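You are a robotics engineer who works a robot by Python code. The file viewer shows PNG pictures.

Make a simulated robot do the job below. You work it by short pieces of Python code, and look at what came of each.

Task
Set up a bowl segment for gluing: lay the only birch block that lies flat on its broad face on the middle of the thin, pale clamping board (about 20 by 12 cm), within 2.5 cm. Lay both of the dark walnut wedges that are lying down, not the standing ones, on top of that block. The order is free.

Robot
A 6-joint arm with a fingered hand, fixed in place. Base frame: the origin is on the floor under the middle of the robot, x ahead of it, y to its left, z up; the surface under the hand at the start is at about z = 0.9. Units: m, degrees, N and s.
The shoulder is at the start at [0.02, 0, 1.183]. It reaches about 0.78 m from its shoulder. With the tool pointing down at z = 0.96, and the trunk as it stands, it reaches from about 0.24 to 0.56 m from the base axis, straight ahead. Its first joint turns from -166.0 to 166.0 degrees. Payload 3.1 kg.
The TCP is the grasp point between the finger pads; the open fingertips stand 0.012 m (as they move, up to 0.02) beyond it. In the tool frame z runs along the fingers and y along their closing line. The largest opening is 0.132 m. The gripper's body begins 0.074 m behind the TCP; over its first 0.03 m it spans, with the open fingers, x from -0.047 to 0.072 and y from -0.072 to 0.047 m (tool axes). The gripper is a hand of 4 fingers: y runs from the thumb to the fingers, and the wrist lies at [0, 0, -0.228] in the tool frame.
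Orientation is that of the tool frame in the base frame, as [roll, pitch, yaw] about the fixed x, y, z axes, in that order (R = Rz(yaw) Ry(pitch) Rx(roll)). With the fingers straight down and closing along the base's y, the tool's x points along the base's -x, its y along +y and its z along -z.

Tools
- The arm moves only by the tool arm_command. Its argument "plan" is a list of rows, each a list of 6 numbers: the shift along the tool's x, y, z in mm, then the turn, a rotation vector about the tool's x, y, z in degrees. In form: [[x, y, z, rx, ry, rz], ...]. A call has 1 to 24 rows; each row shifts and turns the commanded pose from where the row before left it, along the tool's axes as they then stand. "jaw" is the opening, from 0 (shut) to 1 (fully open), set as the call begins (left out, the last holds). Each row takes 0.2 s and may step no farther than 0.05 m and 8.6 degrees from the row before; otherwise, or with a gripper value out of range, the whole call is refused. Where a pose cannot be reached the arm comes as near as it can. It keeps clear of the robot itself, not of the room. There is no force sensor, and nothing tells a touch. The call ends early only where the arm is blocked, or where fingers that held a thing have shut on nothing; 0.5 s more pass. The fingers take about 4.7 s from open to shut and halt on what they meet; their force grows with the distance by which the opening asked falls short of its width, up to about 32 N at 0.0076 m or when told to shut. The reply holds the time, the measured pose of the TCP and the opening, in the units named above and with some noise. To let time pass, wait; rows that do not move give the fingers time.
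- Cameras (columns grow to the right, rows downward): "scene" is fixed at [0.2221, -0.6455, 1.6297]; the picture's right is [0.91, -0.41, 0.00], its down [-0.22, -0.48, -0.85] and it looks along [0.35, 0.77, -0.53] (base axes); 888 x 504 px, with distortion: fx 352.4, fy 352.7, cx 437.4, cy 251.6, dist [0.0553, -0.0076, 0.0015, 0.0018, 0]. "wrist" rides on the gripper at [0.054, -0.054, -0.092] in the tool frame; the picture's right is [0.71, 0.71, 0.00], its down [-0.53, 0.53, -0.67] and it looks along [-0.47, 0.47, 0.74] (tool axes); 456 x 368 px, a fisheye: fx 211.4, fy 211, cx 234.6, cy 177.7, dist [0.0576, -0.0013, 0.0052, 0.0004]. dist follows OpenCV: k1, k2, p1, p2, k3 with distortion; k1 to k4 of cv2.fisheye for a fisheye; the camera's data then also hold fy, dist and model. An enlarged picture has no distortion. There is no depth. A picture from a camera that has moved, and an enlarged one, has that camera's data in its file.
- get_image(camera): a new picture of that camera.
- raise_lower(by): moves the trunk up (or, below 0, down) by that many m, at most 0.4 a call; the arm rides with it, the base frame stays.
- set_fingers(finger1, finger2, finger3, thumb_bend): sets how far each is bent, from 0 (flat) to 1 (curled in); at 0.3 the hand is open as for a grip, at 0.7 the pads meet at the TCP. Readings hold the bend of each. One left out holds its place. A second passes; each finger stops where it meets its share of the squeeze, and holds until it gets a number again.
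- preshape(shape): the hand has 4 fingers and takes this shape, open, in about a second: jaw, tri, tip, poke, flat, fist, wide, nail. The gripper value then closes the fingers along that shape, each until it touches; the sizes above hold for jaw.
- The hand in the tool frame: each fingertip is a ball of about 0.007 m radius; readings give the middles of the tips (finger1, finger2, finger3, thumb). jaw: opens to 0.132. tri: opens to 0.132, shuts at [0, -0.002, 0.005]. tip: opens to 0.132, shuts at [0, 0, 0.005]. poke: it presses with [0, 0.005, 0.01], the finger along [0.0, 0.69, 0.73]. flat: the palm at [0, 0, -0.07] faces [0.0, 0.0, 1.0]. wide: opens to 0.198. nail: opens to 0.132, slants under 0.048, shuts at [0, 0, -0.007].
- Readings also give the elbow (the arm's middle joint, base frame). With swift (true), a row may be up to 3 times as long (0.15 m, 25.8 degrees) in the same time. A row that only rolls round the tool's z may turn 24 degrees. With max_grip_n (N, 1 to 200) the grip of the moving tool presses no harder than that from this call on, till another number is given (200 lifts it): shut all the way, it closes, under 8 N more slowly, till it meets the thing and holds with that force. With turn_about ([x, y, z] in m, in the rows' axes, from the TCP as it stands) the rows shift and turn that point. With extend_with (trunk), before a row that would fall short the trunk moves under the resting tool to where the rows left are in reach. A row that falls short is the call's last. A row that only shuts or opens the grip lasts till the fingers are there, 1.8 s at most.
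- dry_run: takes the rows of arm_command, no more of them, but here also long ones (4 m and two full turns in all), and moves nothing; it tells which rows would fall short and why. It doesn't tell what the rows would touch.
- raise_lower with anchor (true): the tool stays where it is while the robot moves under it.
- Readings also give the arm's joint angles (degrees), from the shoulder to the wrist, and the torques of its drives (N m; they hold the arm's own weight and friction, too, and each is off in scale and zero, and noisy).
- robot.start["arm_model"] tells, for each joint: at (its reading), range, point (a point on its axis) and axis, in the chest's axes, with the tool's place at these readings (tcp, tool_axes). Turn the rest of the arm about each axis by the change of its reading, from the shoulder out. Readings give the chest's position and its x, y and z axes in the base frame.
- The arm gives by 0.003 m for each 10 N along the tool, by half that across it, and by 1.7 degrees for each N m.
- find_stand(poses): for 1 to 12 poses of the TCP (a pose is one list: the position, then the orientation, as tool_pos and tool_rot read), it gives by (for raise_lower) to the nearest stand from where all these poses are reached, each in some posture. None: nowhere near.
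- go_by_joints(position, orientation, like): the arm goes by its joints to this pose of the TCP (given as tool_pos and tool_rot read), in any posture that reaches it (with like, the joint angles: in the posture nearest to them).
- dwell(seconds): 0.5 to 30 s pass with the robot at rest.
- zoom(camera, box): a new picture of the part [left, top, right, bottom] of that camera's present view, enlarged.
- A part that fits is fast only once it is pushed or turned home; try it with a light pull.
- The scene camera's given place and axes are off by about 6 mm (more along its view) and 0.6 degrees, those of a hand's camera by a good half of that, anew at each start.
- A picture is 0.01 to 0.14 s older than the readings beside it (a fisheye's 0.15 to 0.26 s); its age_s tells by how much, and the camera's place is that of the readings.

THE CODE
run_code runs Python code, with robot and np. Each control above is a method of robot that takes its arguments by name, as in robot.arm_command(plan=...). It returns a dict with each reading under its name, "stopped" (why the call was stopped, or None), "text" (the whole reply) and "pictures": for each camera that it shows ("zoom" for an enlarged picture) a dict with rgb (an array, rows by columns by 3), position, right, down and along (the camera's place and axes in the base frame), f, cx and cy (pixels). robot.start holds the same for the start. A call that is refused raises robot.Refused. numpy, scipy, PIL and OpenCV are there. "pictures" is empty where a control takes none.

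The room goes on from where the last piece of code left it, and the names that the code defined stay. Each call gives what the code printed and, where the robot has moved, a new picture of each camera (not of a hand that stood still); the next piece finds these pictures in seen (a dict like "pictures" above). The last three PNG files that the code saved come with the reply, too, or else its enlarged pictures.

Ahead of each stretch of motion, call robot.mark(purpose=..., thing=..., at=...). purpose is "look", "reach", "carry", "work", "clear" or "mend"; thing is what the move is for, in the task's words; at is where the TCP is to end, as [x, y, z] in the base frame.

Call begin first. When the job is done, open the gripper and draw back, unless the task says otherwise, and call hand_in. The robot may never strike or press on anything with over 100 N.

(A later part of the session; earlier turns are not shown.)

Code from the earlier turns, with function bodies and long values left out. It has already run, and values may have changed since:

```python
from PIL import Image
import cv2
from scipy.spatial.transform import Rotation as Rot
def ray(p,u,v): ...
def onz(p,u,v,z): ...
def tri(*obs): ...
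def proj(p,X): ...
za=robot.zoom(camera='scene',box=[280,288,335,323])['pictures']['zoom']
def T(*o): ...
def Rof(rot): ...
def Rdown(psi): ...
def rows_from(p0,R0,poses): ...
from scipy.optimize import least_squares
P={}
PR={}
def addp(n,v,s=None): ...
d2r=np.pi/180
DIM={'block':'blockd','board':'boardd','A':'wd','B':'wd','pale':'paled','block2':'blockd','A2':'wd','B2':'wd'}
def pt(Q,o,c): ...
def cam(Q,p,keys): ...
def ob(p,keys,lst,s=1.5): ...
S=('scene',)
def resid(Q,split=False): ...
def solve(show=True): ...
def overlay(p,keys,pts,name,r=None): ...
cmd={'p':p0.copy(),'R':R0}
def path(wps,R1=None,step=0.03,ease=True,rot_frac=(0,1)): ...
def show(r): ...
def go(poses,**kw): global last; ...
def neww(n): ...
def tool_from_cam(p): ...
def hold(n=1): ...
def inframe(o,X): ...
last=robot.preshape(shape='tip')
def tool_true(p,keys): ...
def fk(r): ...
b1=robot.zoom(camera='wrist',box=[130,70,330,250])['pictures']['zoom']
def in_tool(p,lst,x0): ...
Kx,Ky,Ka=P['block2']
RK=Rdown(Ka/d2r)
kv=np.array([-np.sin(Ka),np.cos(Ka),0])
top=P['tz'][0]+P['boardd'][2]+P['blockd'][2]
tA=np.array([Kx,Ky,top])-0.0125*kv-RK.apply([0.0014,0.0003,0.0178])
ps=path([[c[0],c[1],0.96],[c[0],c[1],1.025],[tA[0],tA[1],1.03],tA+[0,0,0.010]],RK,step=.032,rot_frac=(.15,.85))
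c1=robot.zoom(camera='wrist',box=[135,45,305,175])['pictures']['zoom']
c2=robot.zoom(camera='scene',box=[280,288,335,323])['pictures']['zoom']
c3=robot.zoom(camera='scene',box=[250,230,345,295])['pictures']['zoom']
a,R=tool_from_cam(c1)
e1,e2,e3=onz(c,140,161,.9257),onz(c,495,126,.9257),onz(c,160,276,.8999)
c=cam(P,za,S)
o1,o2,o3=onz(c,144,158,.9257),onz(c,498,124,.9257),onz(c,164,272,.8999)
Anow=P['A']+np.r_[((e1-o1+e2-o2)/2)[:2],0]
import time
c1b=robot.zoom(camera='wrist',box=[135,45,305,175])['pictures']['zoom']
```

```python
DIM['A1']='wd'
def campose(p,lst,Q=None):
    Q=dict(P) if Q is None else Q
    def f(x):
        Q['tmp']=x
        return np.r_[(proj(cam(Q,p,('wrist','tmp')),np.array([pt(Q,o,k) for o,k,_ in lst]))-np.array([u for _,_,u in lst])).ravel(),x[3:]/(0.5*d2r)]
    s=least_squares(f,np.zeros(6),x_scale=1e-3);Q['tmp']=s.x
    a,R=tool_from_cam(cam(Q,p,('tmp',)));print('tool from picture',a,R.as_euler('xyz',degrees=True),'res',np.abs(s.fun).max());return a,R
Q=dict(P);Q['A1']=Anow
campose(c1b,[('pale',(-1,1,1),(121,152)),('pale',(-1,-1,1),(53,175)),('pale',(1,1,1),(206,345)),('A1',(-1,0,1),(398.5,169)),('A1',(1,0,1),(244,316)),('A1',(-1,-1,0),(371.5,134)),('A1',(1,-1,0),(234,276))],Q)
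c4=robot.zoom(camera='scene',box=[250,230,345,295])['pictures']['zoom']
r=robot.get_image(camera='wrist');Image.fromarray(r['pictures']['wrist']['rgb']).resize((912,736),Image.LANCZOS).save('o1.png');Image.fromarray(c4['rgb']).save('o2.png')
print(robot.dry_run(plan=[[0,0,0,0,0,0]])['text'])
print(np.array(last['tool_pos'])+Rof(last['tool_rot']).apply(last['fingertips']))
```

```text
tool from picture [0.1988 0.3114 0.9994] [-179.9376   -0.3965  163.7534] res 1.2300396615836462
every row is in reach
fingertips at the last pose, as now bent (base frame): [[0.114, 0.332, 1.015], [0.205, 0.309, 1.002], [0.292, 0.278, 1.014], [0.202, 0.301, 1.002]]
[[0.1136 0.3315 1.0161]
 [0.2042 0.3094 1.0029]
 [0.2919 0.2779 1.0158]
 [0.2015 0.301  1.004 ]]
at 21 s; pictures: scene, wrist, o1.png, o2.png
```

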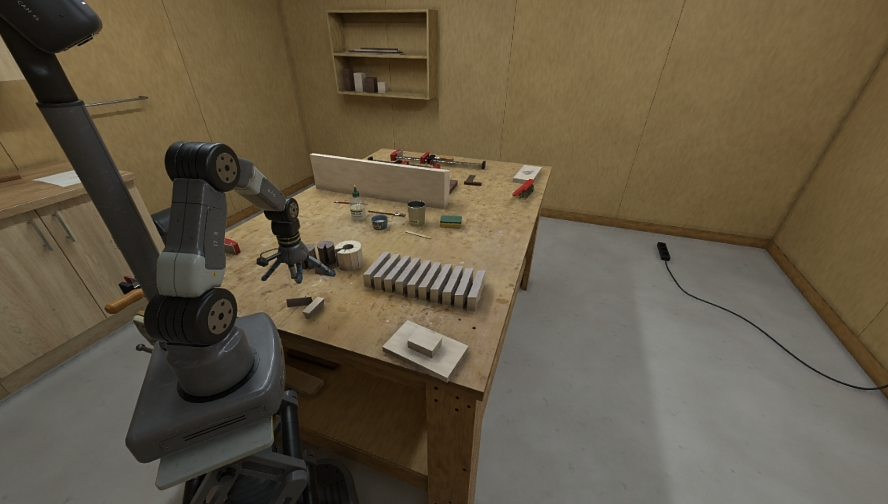

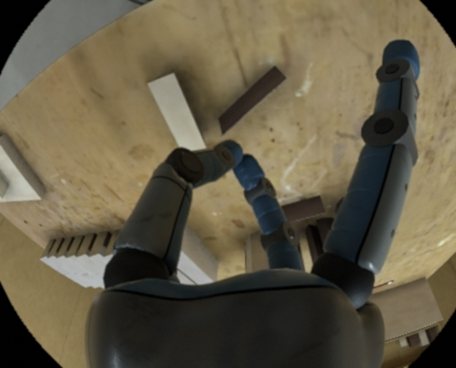

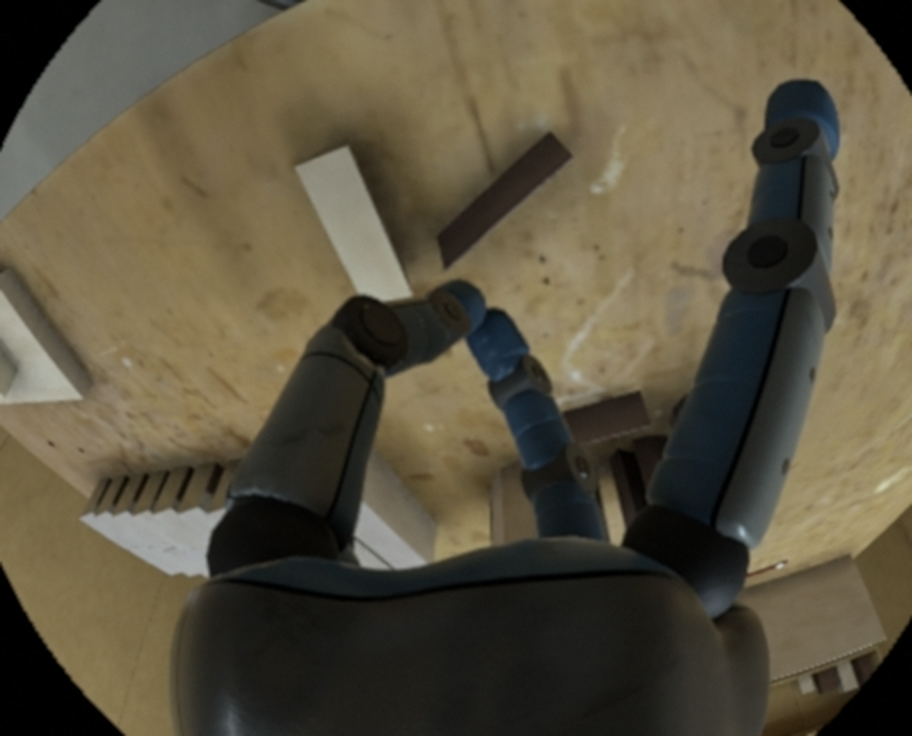

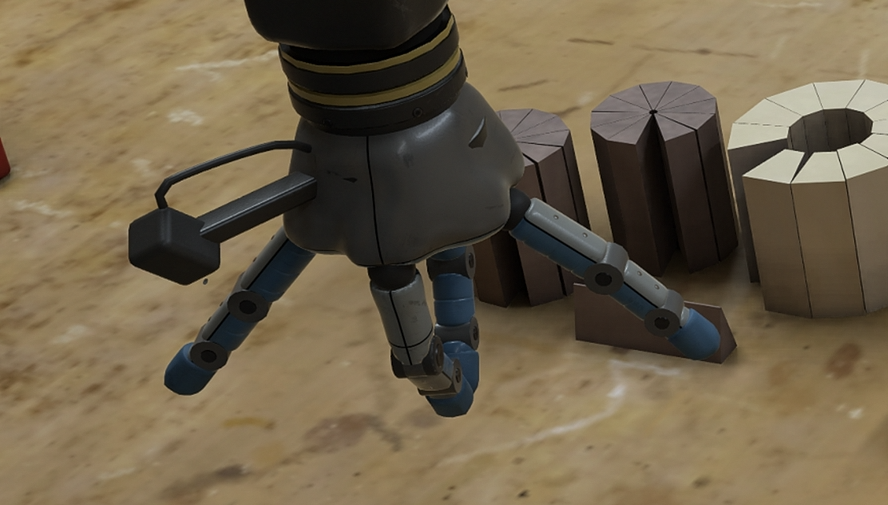

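```python
for n in('w1','w3'): PR[n]=(np.zeros(6),np.array([.001,.002,.002]+[.08*d2r]*3))
dA=Anow-P['A'];solve(False);Anow=P['A']+dA
print({k:P[k] for k in('tz','wrist','A','B','block2','w1','w3')})
cmd['p']=np.array([0.2030,0.3046,1.0078]);cmd['R']=Rof([179.87,-0.18,163.0])
RA=Rdown(Anow[2]/d2r)
robot.mark(purpose='mend',thing='nearer lying walnut wedge, which slid out of the pinch',at=[float(Anow[0]),float(Anow[1]),0.9165])
ps=path([[Anow[0],Anow[1],0.985],[Anow[0],Anow[1],0.96],[Anow[0],Anow[1],0.9165]],RA,step=.017,rot_frac=(0,.6))
go(ps+[ps[-1]],jaw=0.17)
b1=robot.zoom(camera='wrist',box=[130,70,330,250])['pictures']['zoom']
b2=robot.zoom(camera='scene',box=[260,270,345,325])['pictures']['zoom']
print(tool_from_cam(b1)[0],fk(last))
```

```text
{'tz': array([0.9005]), 'wrist': array([-0.0017,  0.0017,  0.0019,  0.0028, -0.0018, -0.0034]), 'A': array([ 0.1903,  0.3216, -0.2626]), 'B': array([ 0.289 ,  0.457 , -0.6929]), 'block2': array([ 0.4748, -0.0202, -0.9443]), 'w1': array([-0.0005, -0.0003,  0.0013, -0.0001,  0.0002, -0.0005]), 'w3': array([ 0.    ,  0.003 , -0.0013, -0.0001,  0.    , -0.    ])}
{'stopped': None, 't': 22.7, 'tool_pos': [0.1894, 0.3223, 0.9168], 'tool_rot': [-180.0, -0.1, 164.9], 'width': 0.022, 'shape': 'tip', 'bend': [0.05, 0.64, 0.05, 0.64], 'fingertips': [[0.096, -0.0005, -0.009], [0.0003, 0.0184, 0.0051], [-0.0972, 0.0001, -0.0099], [0.0, -0.0176, 0.0056]], 'joint angles': [-62.2, 40.9, 0.0, 111.0, 0.2, 28.0, -12.9]}
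cmd [0.1895 0.321  0.9165] [180.       0.     164.9533]
[0.1899 0.3241 0.9184] (array([0.1899, 0.3217, 0.918 ]), array([179.9019,  -0.0523, 164.9231]))
at 23 s; pictures: scene, wrist, 071_zoom.png, 072_zoom.png
```

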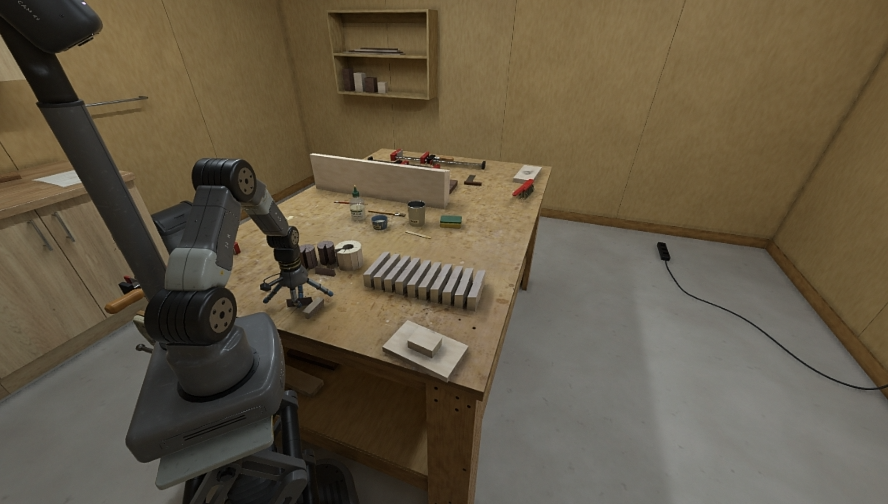

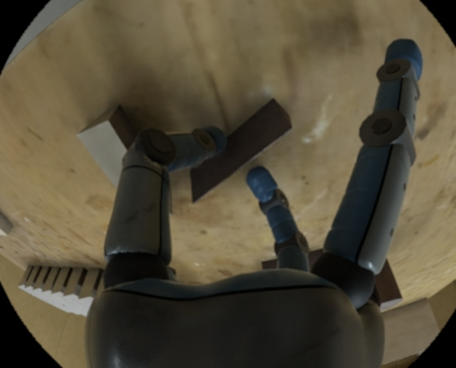

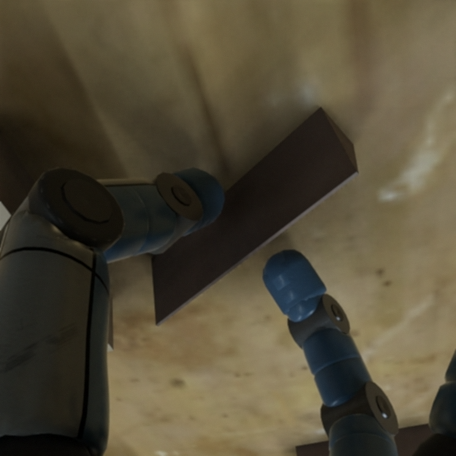

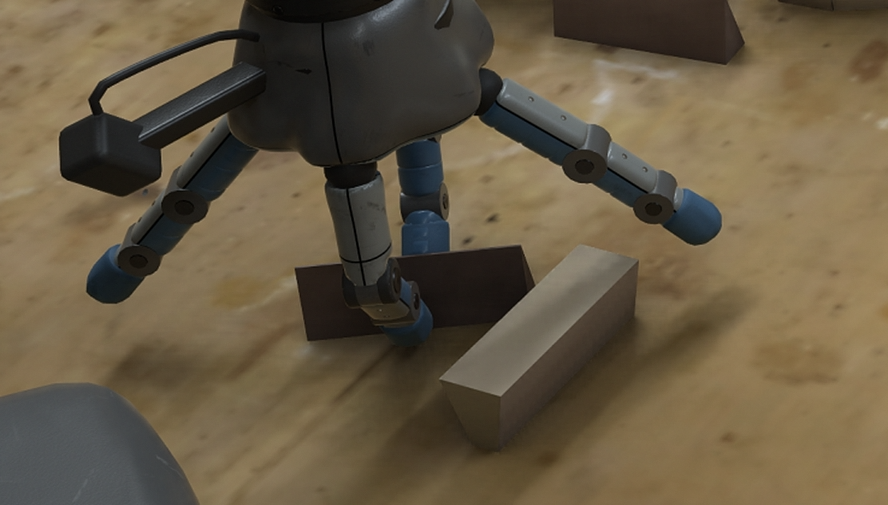

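```python
in_tool(b1,[((-1,0,1),(358.5,172)),((1,0,1),(156,325)),((-1,-1,0),(320,107)),((-1,1,0),(353,144)),((1,-1,0),(151.5,256))],[.19,.32,.9,0,0,-.26])
a,R=tool_from_cam(b1)
overlay(b1,('wrist',),list(a+R.apply([[0,.018,.005],[0,-.018,.005]])),'o1.png',.007)
```

```text
world [0.1891 0.3217 0.8983] [ -0.5168   0.0886 -15.3671] tool [ 0.0002 -0.0025  0.0201] res 1.752890267718442
at 23 s; pictures: o1.png
```

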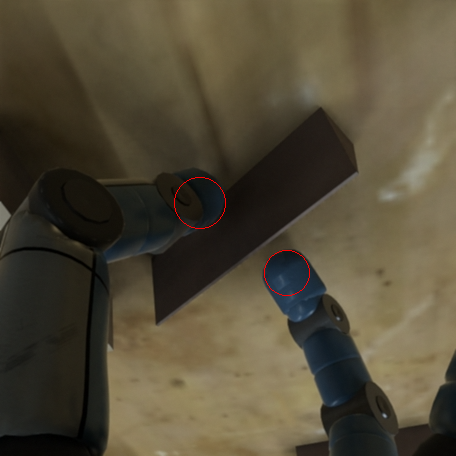

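```python
au=np.array([np.cos(Anow[2]),np.sin(Anow[2]),0]);av=np.array([-np.sin(Anow[2]),np.cos(Anow[2]),0])
t=cmd['p']+0.020*av-0.004*au
robot.mark(purpose='mend',thing='nearer walnut wedge: slide it clear of the pale piece to grip its ends',at=[float(v) for v in t])
go(hold(1),jaw=0,max_grip_n=6)
ps=path([t],step=.007)
go(ps+[ps[-1]]*2)
b1=robot.zoom(camera='wrist',box=[130,70,330,250])['pictures']['zoom']
b2=robot.zoom(camera='scene',box=[260,270,345,325])['pictures']['zoom']
print(tool_from_cam(b1)[0],fk(last))
```

```text
{'stopped': None, 't': 24.2, 'tool_pos': [0.1894, 0.3224, 0.9172], 'tool_rot': [179.9, -0.1, 164.9], 'width': 0.0062, 'shape': 'tip', 'bend': [0.15, 0.68, 0.14, 0.69], 'fingertips': [[0.0875, 0.0001, -0.0022], [-0.0007, 0.0101, 0.0047], [-0.0876, 0.001, -0.0034], [-0.0004, -0.0085, 0.0053]], 'joint angles': [-62.2, 40.8, 0.0, 111.0, 0.2, 27.9, -12.9]}
cmd [0.1895 0.321  0.9165] [180.       0.     164.9533]
{'stopped': None, 't': 25.6, 'tool_pos': [0.1924, 0.341, 0.9164], 'tool_rot': [-180.0, -0.1, 164.9], 'width': 0.0066, 'shape': 'tip', 'bend': [0.27, 0.69, 0.28, 0.69], 'fingertips': [[0.0758, 0.0005, 0.0038], [-0.0004, 0.0093, 0.0038], [-0.0749, -0.0004, 0.0045], [-0.0004, -0.0085, 0.0053]], 'joint angles': [-63.2, 43.4, 0.0, 105.8, 0.1, 30.8, -11.8]}
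cmd [0.1908 0.3414 0.9165] [180.       0.     164.9533]
[0.192  0.3424 0.9163] (array([0.1922, 0.3386, 0.9171]), array([179.9794,  -0.0291, 164.9136]))
at 26 s; pictures: scene, wrist, 076_zoom.png, 077_zoom.png
```

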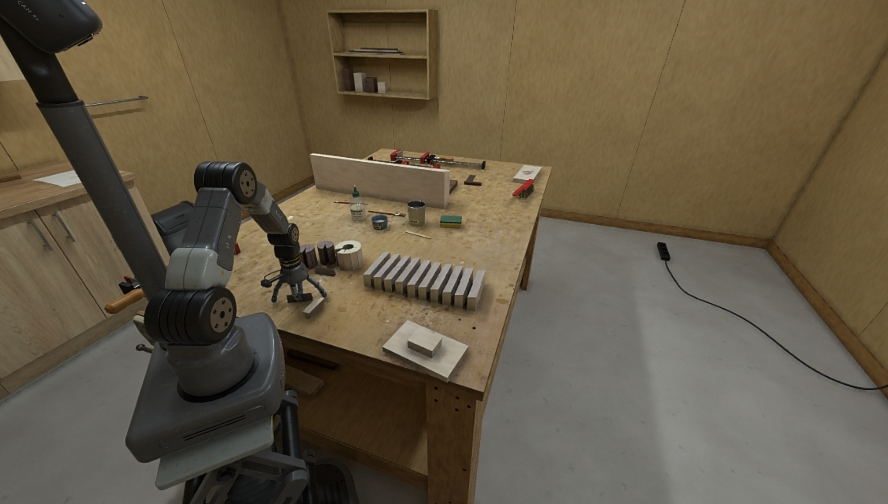

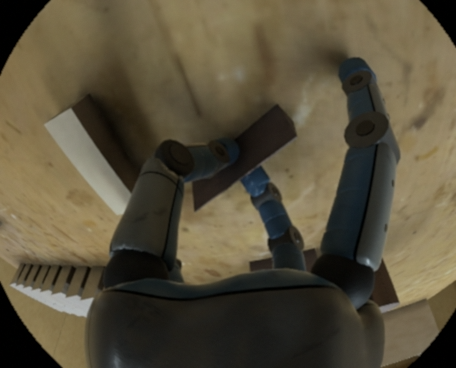

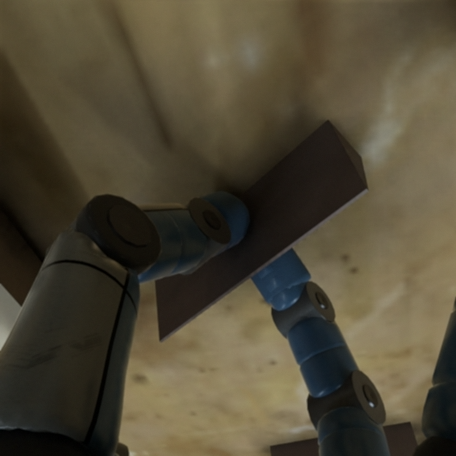

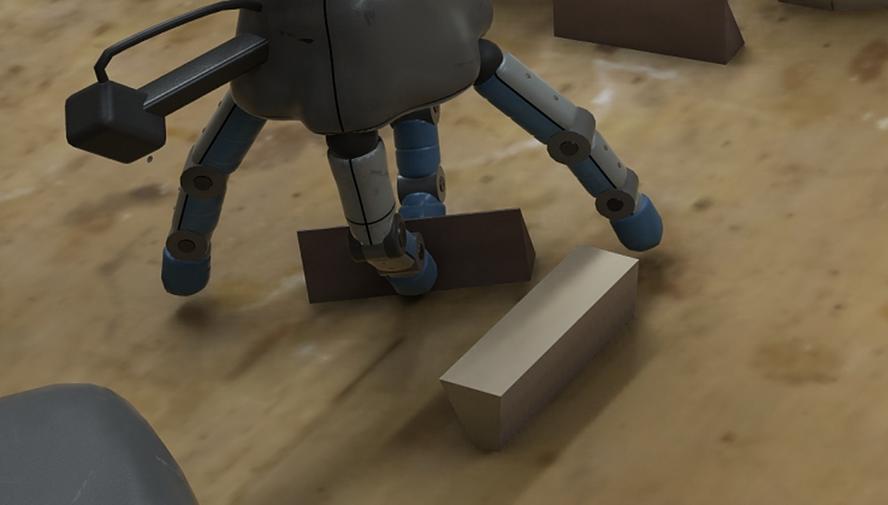

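```python
in_tool(b1,[((-1,0,1),(368,188)),((1,0,1),(160,342)),((-1,-1,0),(328,120)),((-1,1,0),(361,158))],[.19,.34,.9,0,0,-.26])
robot.mark(purpose='reach',thing='nearer walnut wedge, by its flat ends',at=[float(v) for v in cmd['p']])
last=robot.set_fingers(finger1=0.6,finger3=0.6);show(last)
b1=robot.zoom(camera='wrist',box=[130,70,330,250])['pictures']['zoom']
b2=robot.zoom(camera='scene',box=[260,270,345,325])['pictures']['zoom']
```

```text
world [0.1921 0.3424 0.9017] [  0.5321  -0.638  -14.8849] tool [-0.      0.      0.0146] res 1.0000389813968695
{'stopped': None, 't': 26.6, 'tool_pos': [0.1925, 0.3415, 0.9164], 'tool_rot': [179.9, -0.1, 164.9], 'width': 0.0513, 'shape': 'fingers', 'bend': [0.34, 0.69, 0.34, 0.68], 'fingertips': [[0.066, -0.0005, 0.0075], [-0.0004, 0.0089, 0.0047], [-0.0652, 0.0002, 0.0078], [0.0006, -0.0083, 0.0046]], 'joint angles': [-63.2, 43.4, 0.0, 105.7, 0.2, 30.8, -11.8]}
at 27 s; pictures: scene, wrist, 080_zoom.png, 081_zoom.png
```

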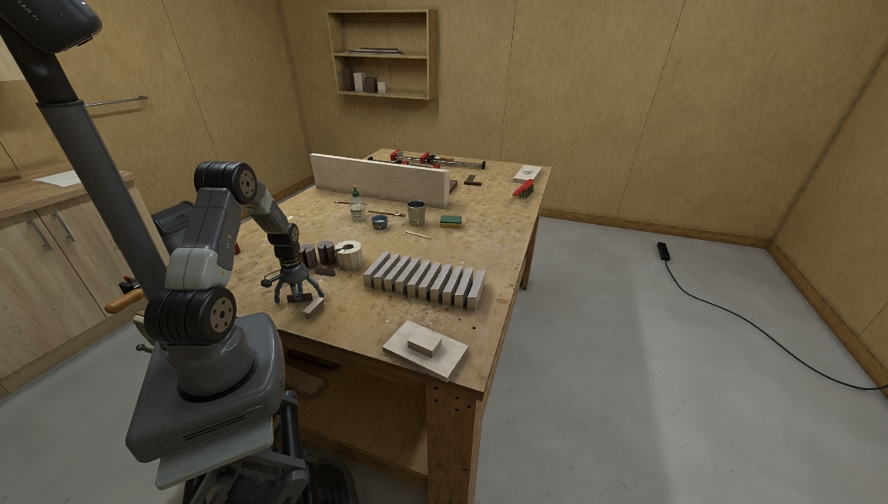

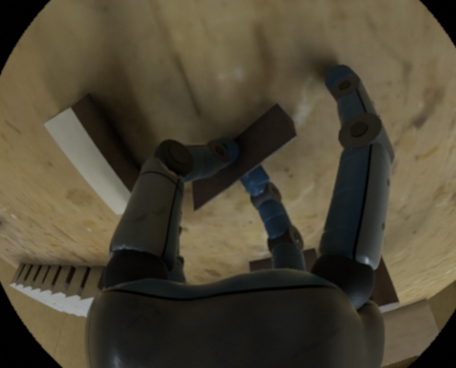

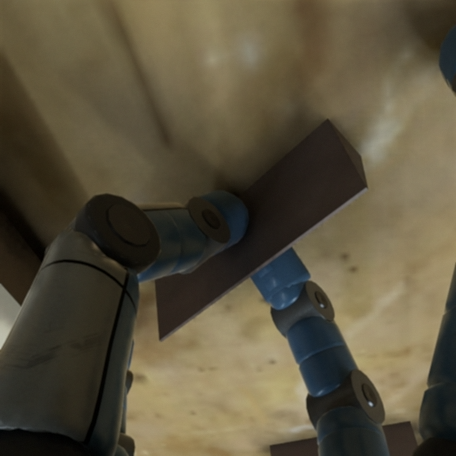

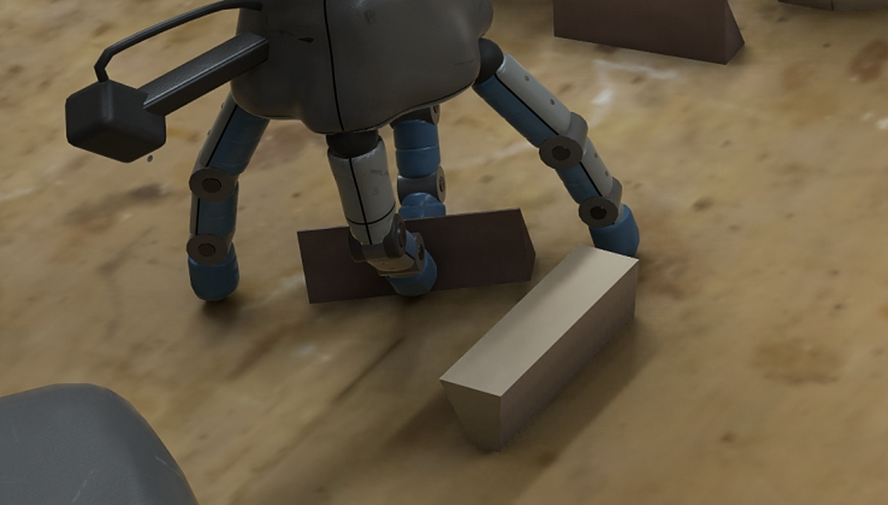

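```python
t=cmd['p']+[0,0,0.006]
robot.mark(purpose='reach',thing='nearer walnut wedge, by its flat ends',at=[float(v) for v in t])
go([(cmd['p']+[0,0,.004],cmd['R'])]+[(t,cmd['R'])]*9)
b1=robot.zoom(camera='wrist',box=[130,70,330,250])['pictures']['zoom']
b2=robot.zoom(camera='scene',box=[260,270,345,325])['pictures']['zoom']
print(tool_from_cam(b1)[0],fk(last))
```

```text
{'stopped': None, 't': 28.7, 'tool_pos': [0.1902, 0.3432, 0.9225], 'tool_rot': [179.9, -0.1, 164.9], 'width': 0.0495, 'shape': 'fingers', 'bend': [0.35, 0.69, 0.35, 0.68], 'fingertips': [[0.064, -0.0007, 0.0081], [-0.0004, 0.0089, 0.0047], [-0.0628, 0.0, 0.0088], [0.0006, -0.0083, 0.0046]], 'joint angles': [-63.2, 42.4, 0.0, 105.9, 0.2, 31.5, -11.8]}
cmd [0.1908 0.3414 0.9225] [180.       0.     164.9533]
[0.192  0.3417 0.922 ] (array([0.1904, 0.3415, 0.9235]), array([179.8034,  -0.0446, 164.8293]))
at 29 s; pictures: scene, wrist, 084_zoom.png, 085_zoom.png
```

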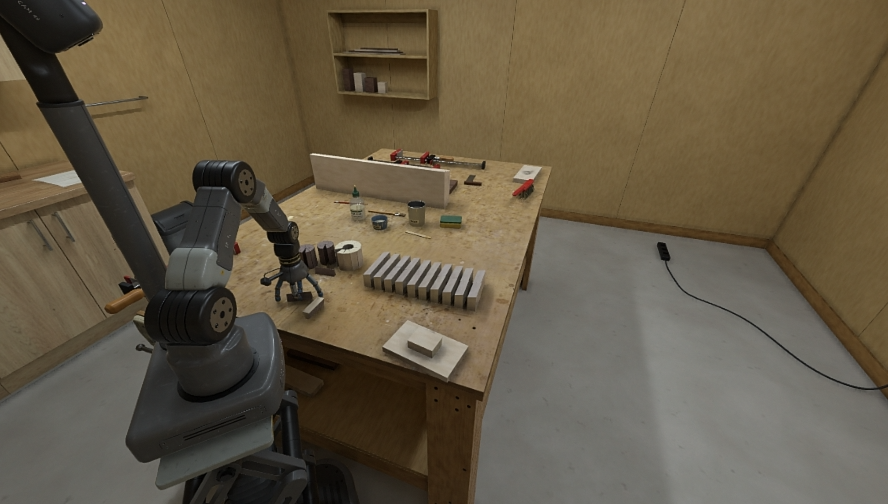

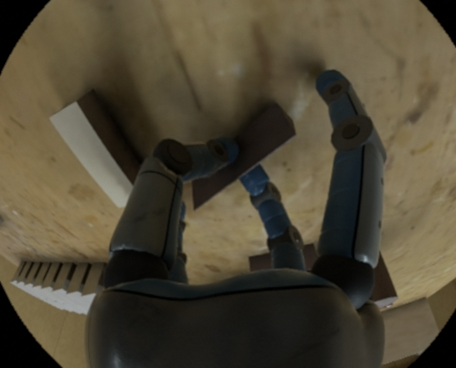

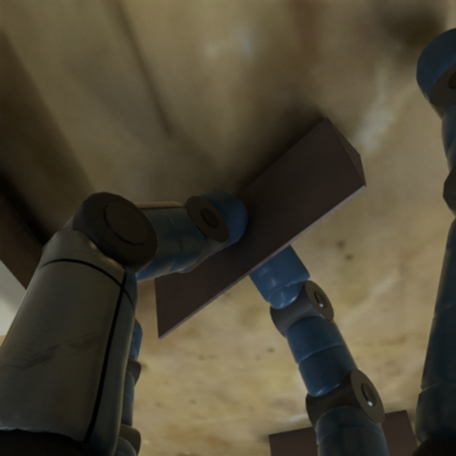

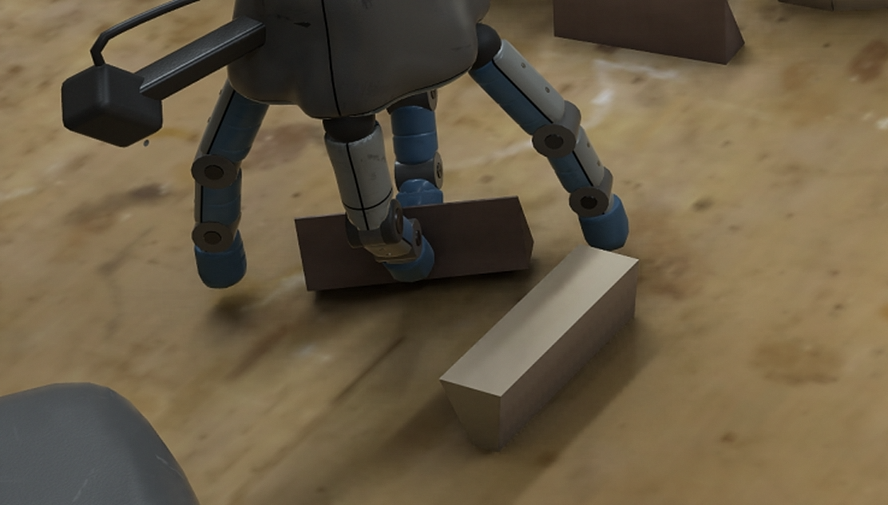

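```python
prev=b1
last=robot.dwell(seconds=1.5);show(last)
b1=robot.zoom(camera='wrist',box=[130,70,330,250])['pictures']['zoom']
def shift(p,q,box):
    x0,y0,x1,y1=box
    A=cv2.cvtColor(p['rgb'],cv2.COLOR_RGB2GRAY)[y0:y1,x0:x1].astype(np.float32);B=cv2.cvtColor(q['rgb'],cv2.COLOR_RGB2GRAY)[y0:y1,x0:x1].astype(np.float32)
    return cv2.findTransformECC(A,B,np.eye(2,3,dtype=np.float32),cv2.MOTION_TRANSLATION)[1][:,2]
print(shift(prev,b1,(335,155,385,215)),shift(prev,b1,(147,305,200,350)))
in_tool(b1,[((-1,0,1),(366,185)),((1,0,1),(159,338)),((-1,-1,0),(326,118)),((-1,1,0),(360,155))],[.19,.34,.9,0,0,-.26])
```

```text
{'stopped': None, 't': 30.2, 'tool_pos': [0.1903, 0.3432, 0.9225], 'tool_rot': [179.9, -0.1, 164.8], 'width': 0.0495, 'shape': 'fingers', 'bend': [0.35, 0.69, 0.35, 0.68], 'fingertips': [[0.064, -0.0007, 0.0081], [-0.0004, 0.0089, 0.0047], [-0.0628, 0.0, 0.0088], [0.0006, -0.0083, 0.0046]], 'joint angles': [-63.2, 42.4, 0.0, 105.9, 0.2, 31.5, -11.8]}
[ 0.0191 -0.0072] [-0.0093  0.012 ]
world [0.1919 0.3413 0.9063] [  0.5352  -0.4675 -15.0251] tool [ 0.     -0.0004  0.0157] res 1.6155913138862843
at 30 s; pictures: scene, wrist, 088_zoom.png
```

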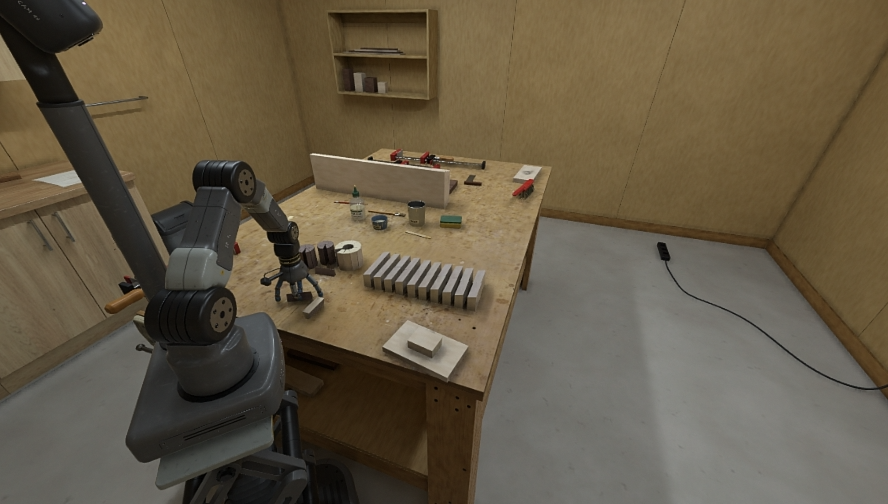

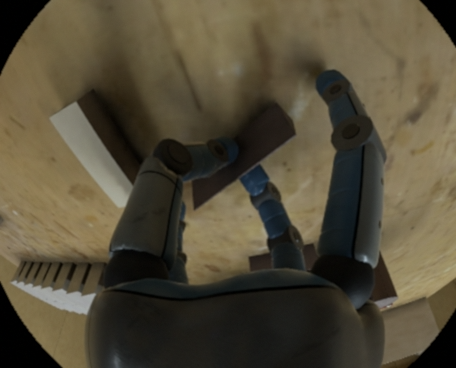

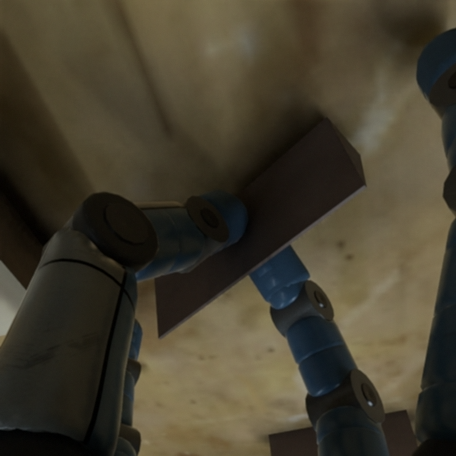

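```python
Kx,Ky,Ka=P['block2'];RK=Rdown(Ka/d2r)
ku=np.array([np.cos(Ka),np.sin(Ka),0]);kv=np.array([-np.sin(Ka),np.cos(Ka),0])
top=P['tz'][0]+P['boardd'][2]+P['blockd'][2]
tA=np.array([Kx,Ky,top])-0.0135*kv-RK.apply([0.0,-0.0003,0.016])
print(tA,top)
robot.mark(purpose='carry',thing='first walnut wedge onto the birch block',at=[float(v) for v in tA])
c=cmd['p']
ps=path([[c[0],c[1],0.945],[c[0],c[1],1.005],[tA[0],tA[1],1.02],tA+[0,0,0.012]],RK,step=.032,rot_frac=(.15,.85))
print(len(ps));
ps=ps+[ps[-1]]*min(2,24-len(ps))
go(ps)
b1=robot.zoom(camera='wrist',box=[130,60,340,250])['pictures']['zoom']
b2=robot.zoom(camera='scene',box=[385,305,465,362])['pictures']['zoom']
print(tool_from_cam(b1)[0],fk(last))
```

```text
[ 0.4641 -0.0279  0.9603] 0.9442614970841066
22
{'stopped': None, 't': 35.1, 'tool_pos': [0.4649, -0.0294, 0.9719], 'tool_rot': [-179.8, 0.1, 126.1], 'width': 0.0495, 'shape': 'fingers', 'bend': [0.35, 0.69, 0.35, 0.68], 'fingertips': [[0.064, -0.0007, 0.0081], [-0.0004, 0.0089, 0.0047], [-0.0628, 0.0, 0.0088], [0.0006, -0.0083, 0.0046]], 'joint angles': [3.6, 45.3, 0.0, 85.7, -0.3, 49.1, -39.6]}
cmd [ 0.4641 -0.0279  0.9723] [180.       0.     125.8931]
[ 0.4656 -0.027   0.971 ] (array([ 0.4643, -0.0289,  0.9711]), array([-179.776 ,    0.0606,  126.1961]))
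at 35 s; pictures: scene, wrist, 091_zoom.png, 092_zoom.png
```

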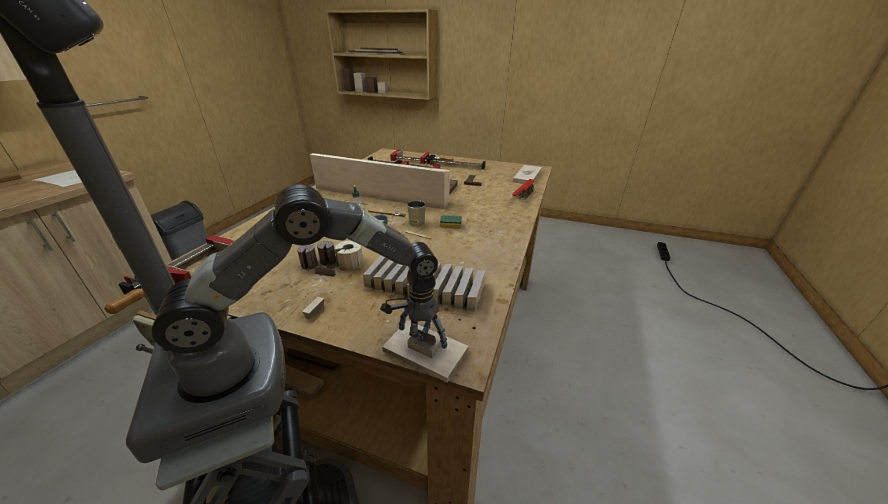

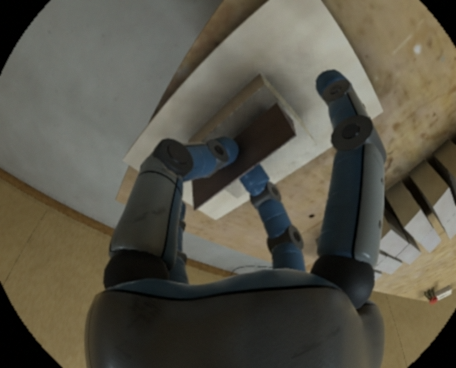

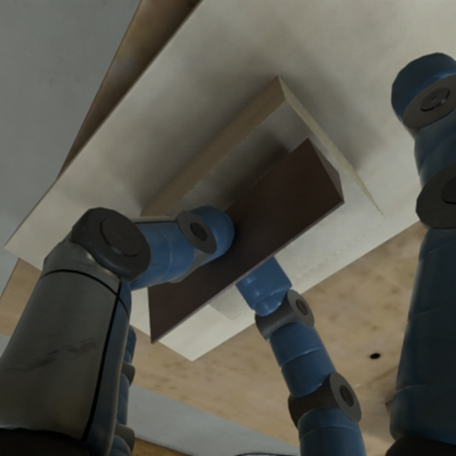

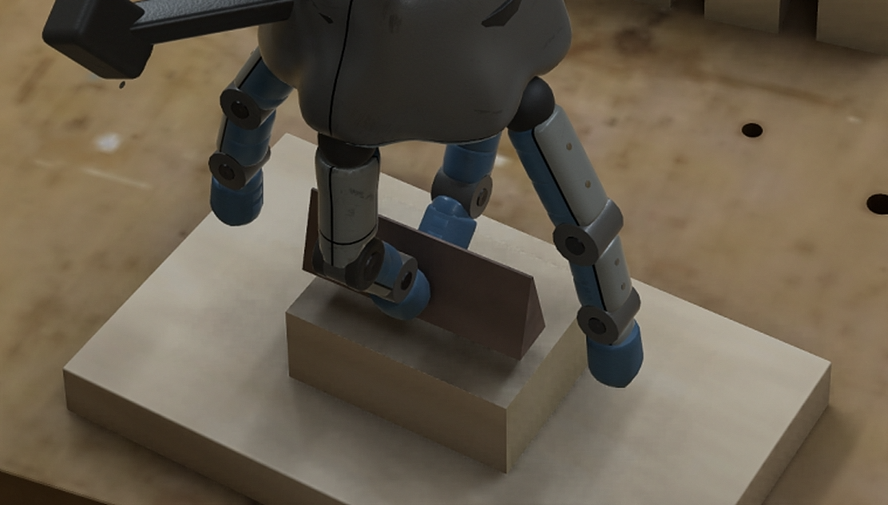

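```python
def fit6(obs,x0,dims='wd'):
    L,W,H=P[dims]
    def f(x):
        r=[]
        for p,keys,lst in obs:
            X=np.array([[k[0]*L/2,k[1]*W/2,k[2]*H] for k,_ in lst]);X=Rot.from_euler('xyz',x[3:]).apply(X)+x[:3]
            r.append((proj(cam(P,p,keys),X)-np.array([u for _,u in lst])).ravel())
        return np.concatenate(r)
    s=least_squares(f,x0,x_scale=1e-3);print('pose',s.x[:3],s.x[3:]/d2r,'res',np.abs(s.fun).max());return s.x
W4=neww('w4')
ob(b1,W4,[('block2',(-1,-1,1),(286,99)),('block2',(-1,-1,0),(278,74)),('block2',(-1,1,1),(383,216)),('board',(1,1,1),(192,361)),('board',(1,-1,1),(4,247))],1.5)
solve(False);print(P['w4'],P['block2'],P['tz'],resid(P,True)[-1])
x=fit6([(b1,W4,[((-1,0,1),(344,202)),((1,0,1),(151,344)),((-1,-1,0),(308,138))]),(b2,S,[((-1,0,1),(312,188)),((1,0,1),(532,276)),((1,-1,0),(521,361)),((1,1,0),(545,326)),((-1,-1,0),(303,270))])],[.464,-.028,.955,0,0,-.94])
print(inframe('block2',x[:3]),P['boardd'][2]+P['blockd'][2],P['block2'][2]/d2r)
```

```text
[ 0.0002  0.0004 -0.0002 -0.      0.      0.0001] [ 0.4748 -0.0202 -0.9447] [0.9003] [-0.1261 -0.2009 -0.3785  0.2937  1.1125  0.7408 -0.2687 -0.781  -0.1658
  0.0141]
pose [ 0.4653 -0.0276  0.9553] [ -1.2192  -0.9396 -54.2373] res 2.505383152482807
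[ 0.0004 -0.0121  0.0549] 0.043738377565282274 -54.128881027592854
at 35 s; pictures: none, as the robot has not moved
```

```python
t=cmd['p']+[0,0,-0.0112]-0.001*kv-0.0004*ku
robot.mark(purpose='carry',thing='first walnut wedge onto the birch block',at=[float(v) for v in t])
c=cmd['p']
go([(c+(t-c)*f,RK) for f in (.4,.75,.92,1,1,1)])
prev=b1
b1=robot.zoom(camera='wrist',box=[130,60,340,250])['pictures']['zoom']
b2=robot.zoom(camera='scene',box=[385,305,465,362])['pictures']['zoom']
print(tool_from_cam(b1)[0],fk(last))
print(shift(prev,b1,(325,185,355,215)),shift(prev,b1,(140,325,175,352)))
```

```text
{'stopped': None, 't': 36.4, 'tool_pos': [0.463, -0.0276, 0.9606], 'tool_rot': [-179.8, 0.2, 126.1], 'width': 0.0495, 'shape': 'fingers', 'bend': [0.35, 0.69, 0.35, 0.68], 'fingertips': [[0.064, -0.0007, 0.0081], [-0.0004, 0.0089, 0.0047], [-0.0628, 0.0, 0.0088], [0.0006, -0.0083, 0.0046]], 'joint angles': [3.6, 46.4, 0.0, 86.2, -0.3, 47.4, -39.6]}
cmd [ 0.4631 -0.0282  0.9611] [180.       0.     125.8931]
[ 0.464  -0.0276  0.9611] (array([ 0.4635, -0.0288,  0.9606]), array([-179.8614,    0.1235,  126.2025]))
[0.2617 1.7994] [0.0589 1.4015]
at 36 s; pictures: scene, wrist, 095_zoom.png, 096_zoom.png
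```

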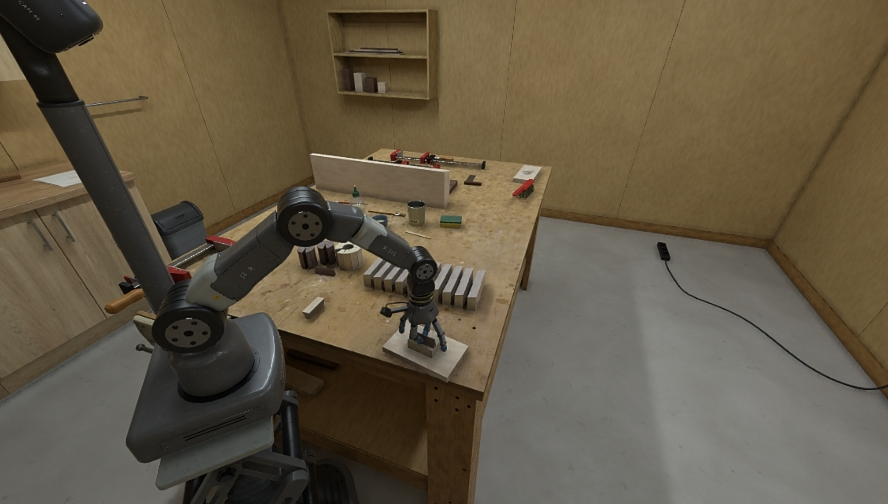

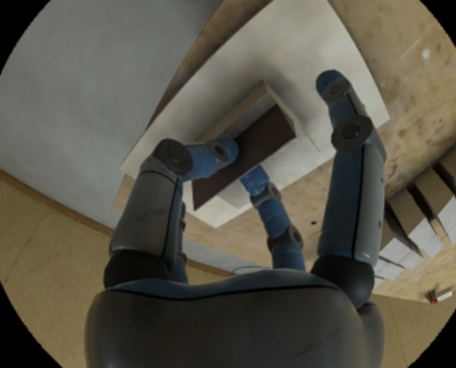

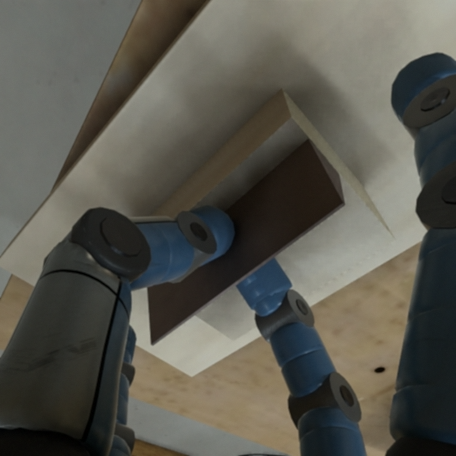

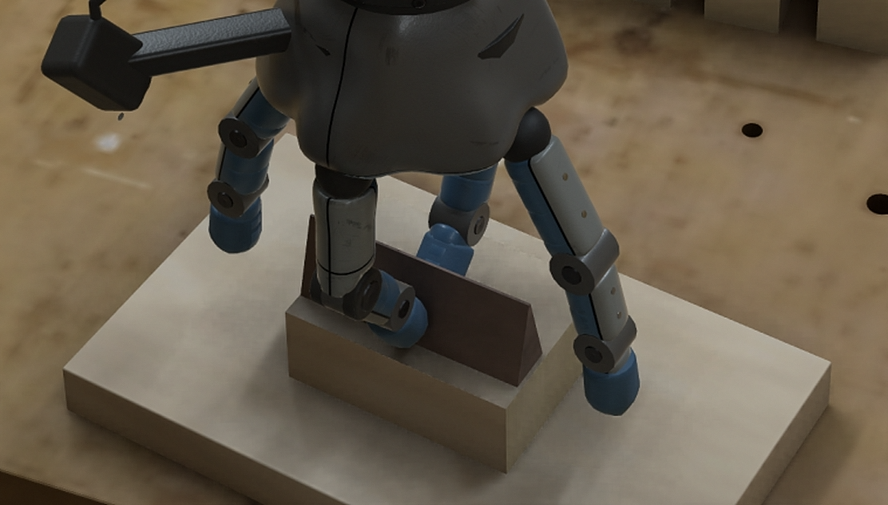

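```python
robot.mark(purpose='clear',thing='first walnut wedge on the birch block',at=[float(v) for v in cmd['p']])
last=robot.set_fingers(finger1=0.42,finger2=0.65,finger3=0.42,thumb_bend=0.03);show(last)
b1=robot.zoom(camera='wrist',box=[130,60,340,250])['pictures']['zoom']
b2=robot.zoom(camera='scene',box=[385,305,465,362])['pictures']['zoom']
```

```text
{'stopped': None, 't': 37.7, 'tool_pos': [0.4638, -0.0295, 0.9605], 'tool_rot': [-179.8, 0.1, 126.1], 'width': 0.0595, 'shape': 'fingers', 'bend': [0.33, 0.65, 0.32, 0.63], 'fingertips': [[0.068, 0.0004, 0.0064], [-0.0003, 0.0145, 0.0045], [-0.0686, 0.0004, 0.0058], [0.0002, -0.0294, 0.0105]], 'joint angles': [3.6, 46.4, 0.0, 86.3, -0.3, 47.3, -39.6]}
at 38 s; pictures: scene, wrist, 099_zoom.png, 100_zoom.png
```

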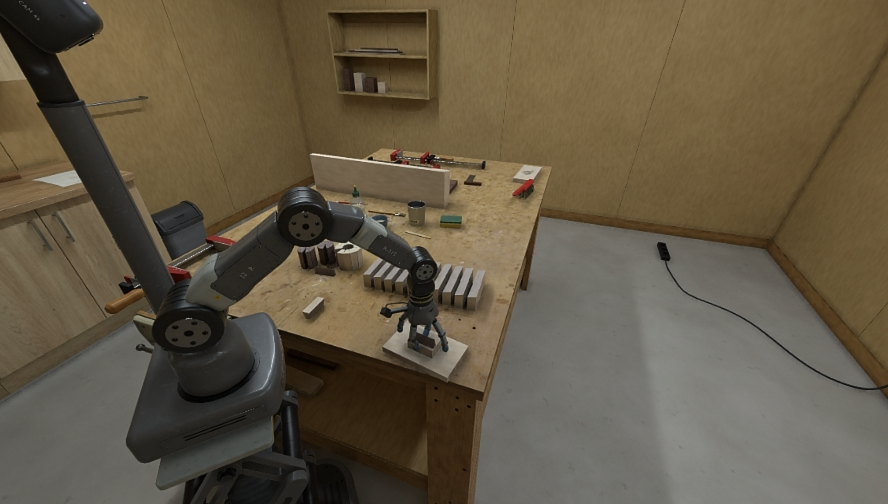

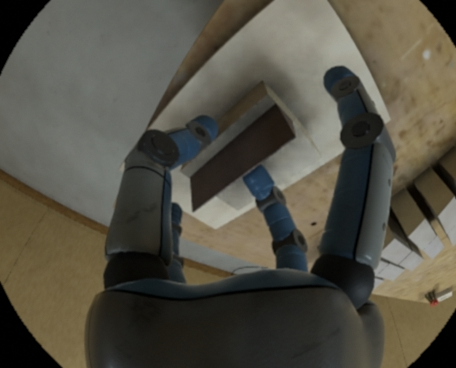

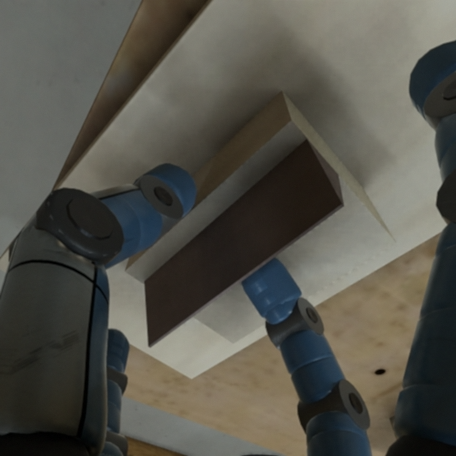

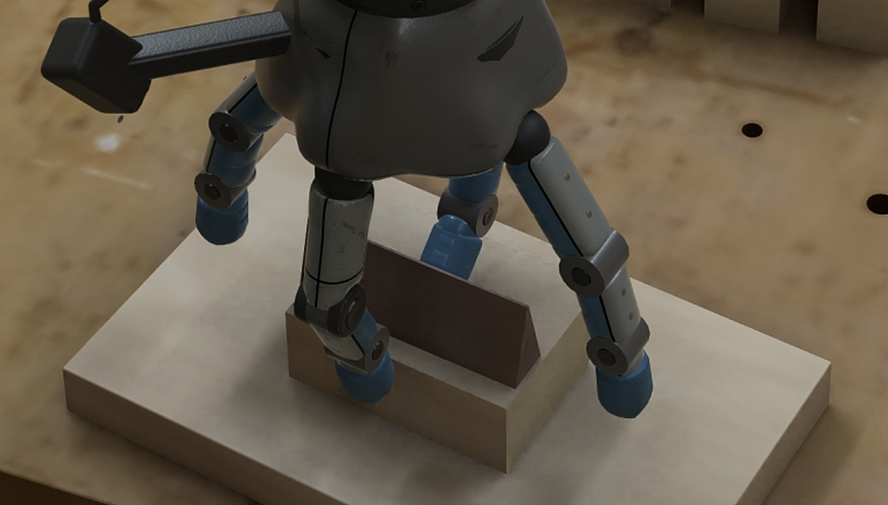

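```python
Bx,By,Ba=P['B'];bu=np.array([np.cos(Ba),np.sin(Ba),0]);bv=np.array([-np.sin(Ba),np.cos(Ba),0])
TILT=8
RB=Rot.from_rotvec(bu*TILT*d2r)*Rdown(Ba/d2r)
pre=np.array([Bx,By,0.995])-0.028*bv+0.003*bu
c=cmd['p']
robot.mark(purpose='reach',thing='second lying walnut wedge',at=[float(Bx),float(By),0.917])
ps=path([c+[0,0,.025]+.001*kv,c+[0,0,.095],pre+[0,0,.06]-0.02*bv,pre],RB,step=.038,rot_frac=(.15,.9))
print(len(ps))
for q,_ in ps: print(q)
ps=ps+[ps[-1]]*min(2,24-len(ps))
print(robot.dry_run(plan=rows_from(cmd['p'],cmd['R'],ps))['text'])
go(ps,max_grip_n=12)
```

```text
21
[ 0.4632 -0.0281  0.9659]
[ 0.4635 -0.0279  0.9777]
[ 0.4636 -0.0278  0.9965]
[ 0.4634 -0.0278  1.0222]
[ 0.4527 -0.0047  1.04  ]
[0.4378 0.0278 1.0472]
[0.4228 0.0608 1.0511]
[0.4078 0.0939 1.0534]
[0.3927 0.1271 1.0547]
[0.3776 0.1603 1.0554]
[0.3626 0.1936 1.0555]
[0.3476 0.2268 1.0551]
[0.3328 0.2602 1.0539]
[0.3184 0.2936 1.0516]
[0.3045 0.3271 1.0477]
[0.2913 0.3605 1.0416]
[0.2808 0.3901 1.0328]
[0.2743 0.4123 1.0218]
[0.272  0.4263 1.0096]
[0.2726 0.4323 0.9995]
[0.2734 0.4338 0.995 ]
every row is in reach
fingertips at the last pose, as now bent (base frame): [[0.222, 0.478, 0.989], [0.283, 0.446, 0.992], [0.326, 0.391, 0.989], [0.256, 0.413, 0.981]]
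{'stopped': None, 't': 42.4, 'tool_pos': [0.2719, 0.4318, 0.9953], 'tool_rot': [172.1, -0.1, 140.4], 'width': 0.0979, 'shape': 'fingers', 'bend': [0.42, 0.65, 0.42, 0.07], 'fingertips': [[0.0532, -0.0002, 0.0052], [-0.0003, 0.0145, 0.0045], [-0.0537, -0.0001, 0.0061], [-0.0001, -0.098, -0.0121]], 'joint angles': [-60.3, 47.2, 0.0, 76.7, -1.7, 48.2, 11.0]}
cmd [0.2734 0.4338 0.995 ] [172.       0.     140.2789]
at 42 s; pictures: scene, wrist
```

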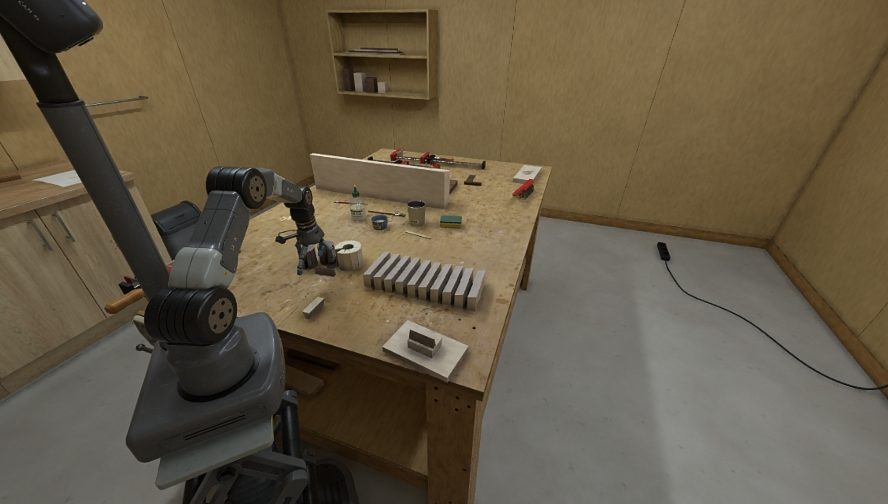

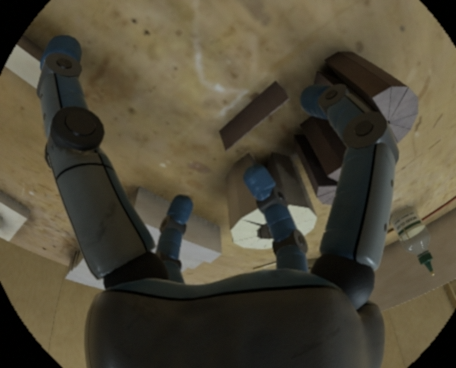

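```python
d1=robot.zoom(camera='wrist',box=[200,60,310,170])['pictures']['zoom']
d2=robot.zoom(camera='wrist',box=[210,35,430,255])['pictures']['zoom']
d3=robot.zoom(camera='scene',box=[275,222,370,284])['pictures']['zoom']
a,R=tool_from_cam(d1);print(a,R.as_euler('xyz',degrees=True),fk(last))
print(proj(cam(P,d1,('wrist',)),[pt(P,'B',c) for c in[(-1,0,1),(1,0,1),(-1,-1,0),(1,-1,0),(-1,1,0)]]))
print(proj(cam(P,d3,S),a+R.apply(last['fingertips'])))
```

```text
[0.2738 0.4325 0.9953] [172.0517  -0.0862 140.3068] (array([0.2711, 0.4323, 0.995 ]), array([172.0088,  -0.0908, 140.3525]))
[[352.3451 172.1716]
 [110.4954 379.7147]
 [303.6296 100.1146]
 [ 85.4333 306.3538]
 [337.9662 142.8082]]
[[291.2428 267.9384]
 [422.16   262.771 ]
 [520.8501 306.2003]
 [264.41   411.4685]]
at 42 s; pictures: 105_zoom.png, 106_zoom.png, 107_zoom.png
```

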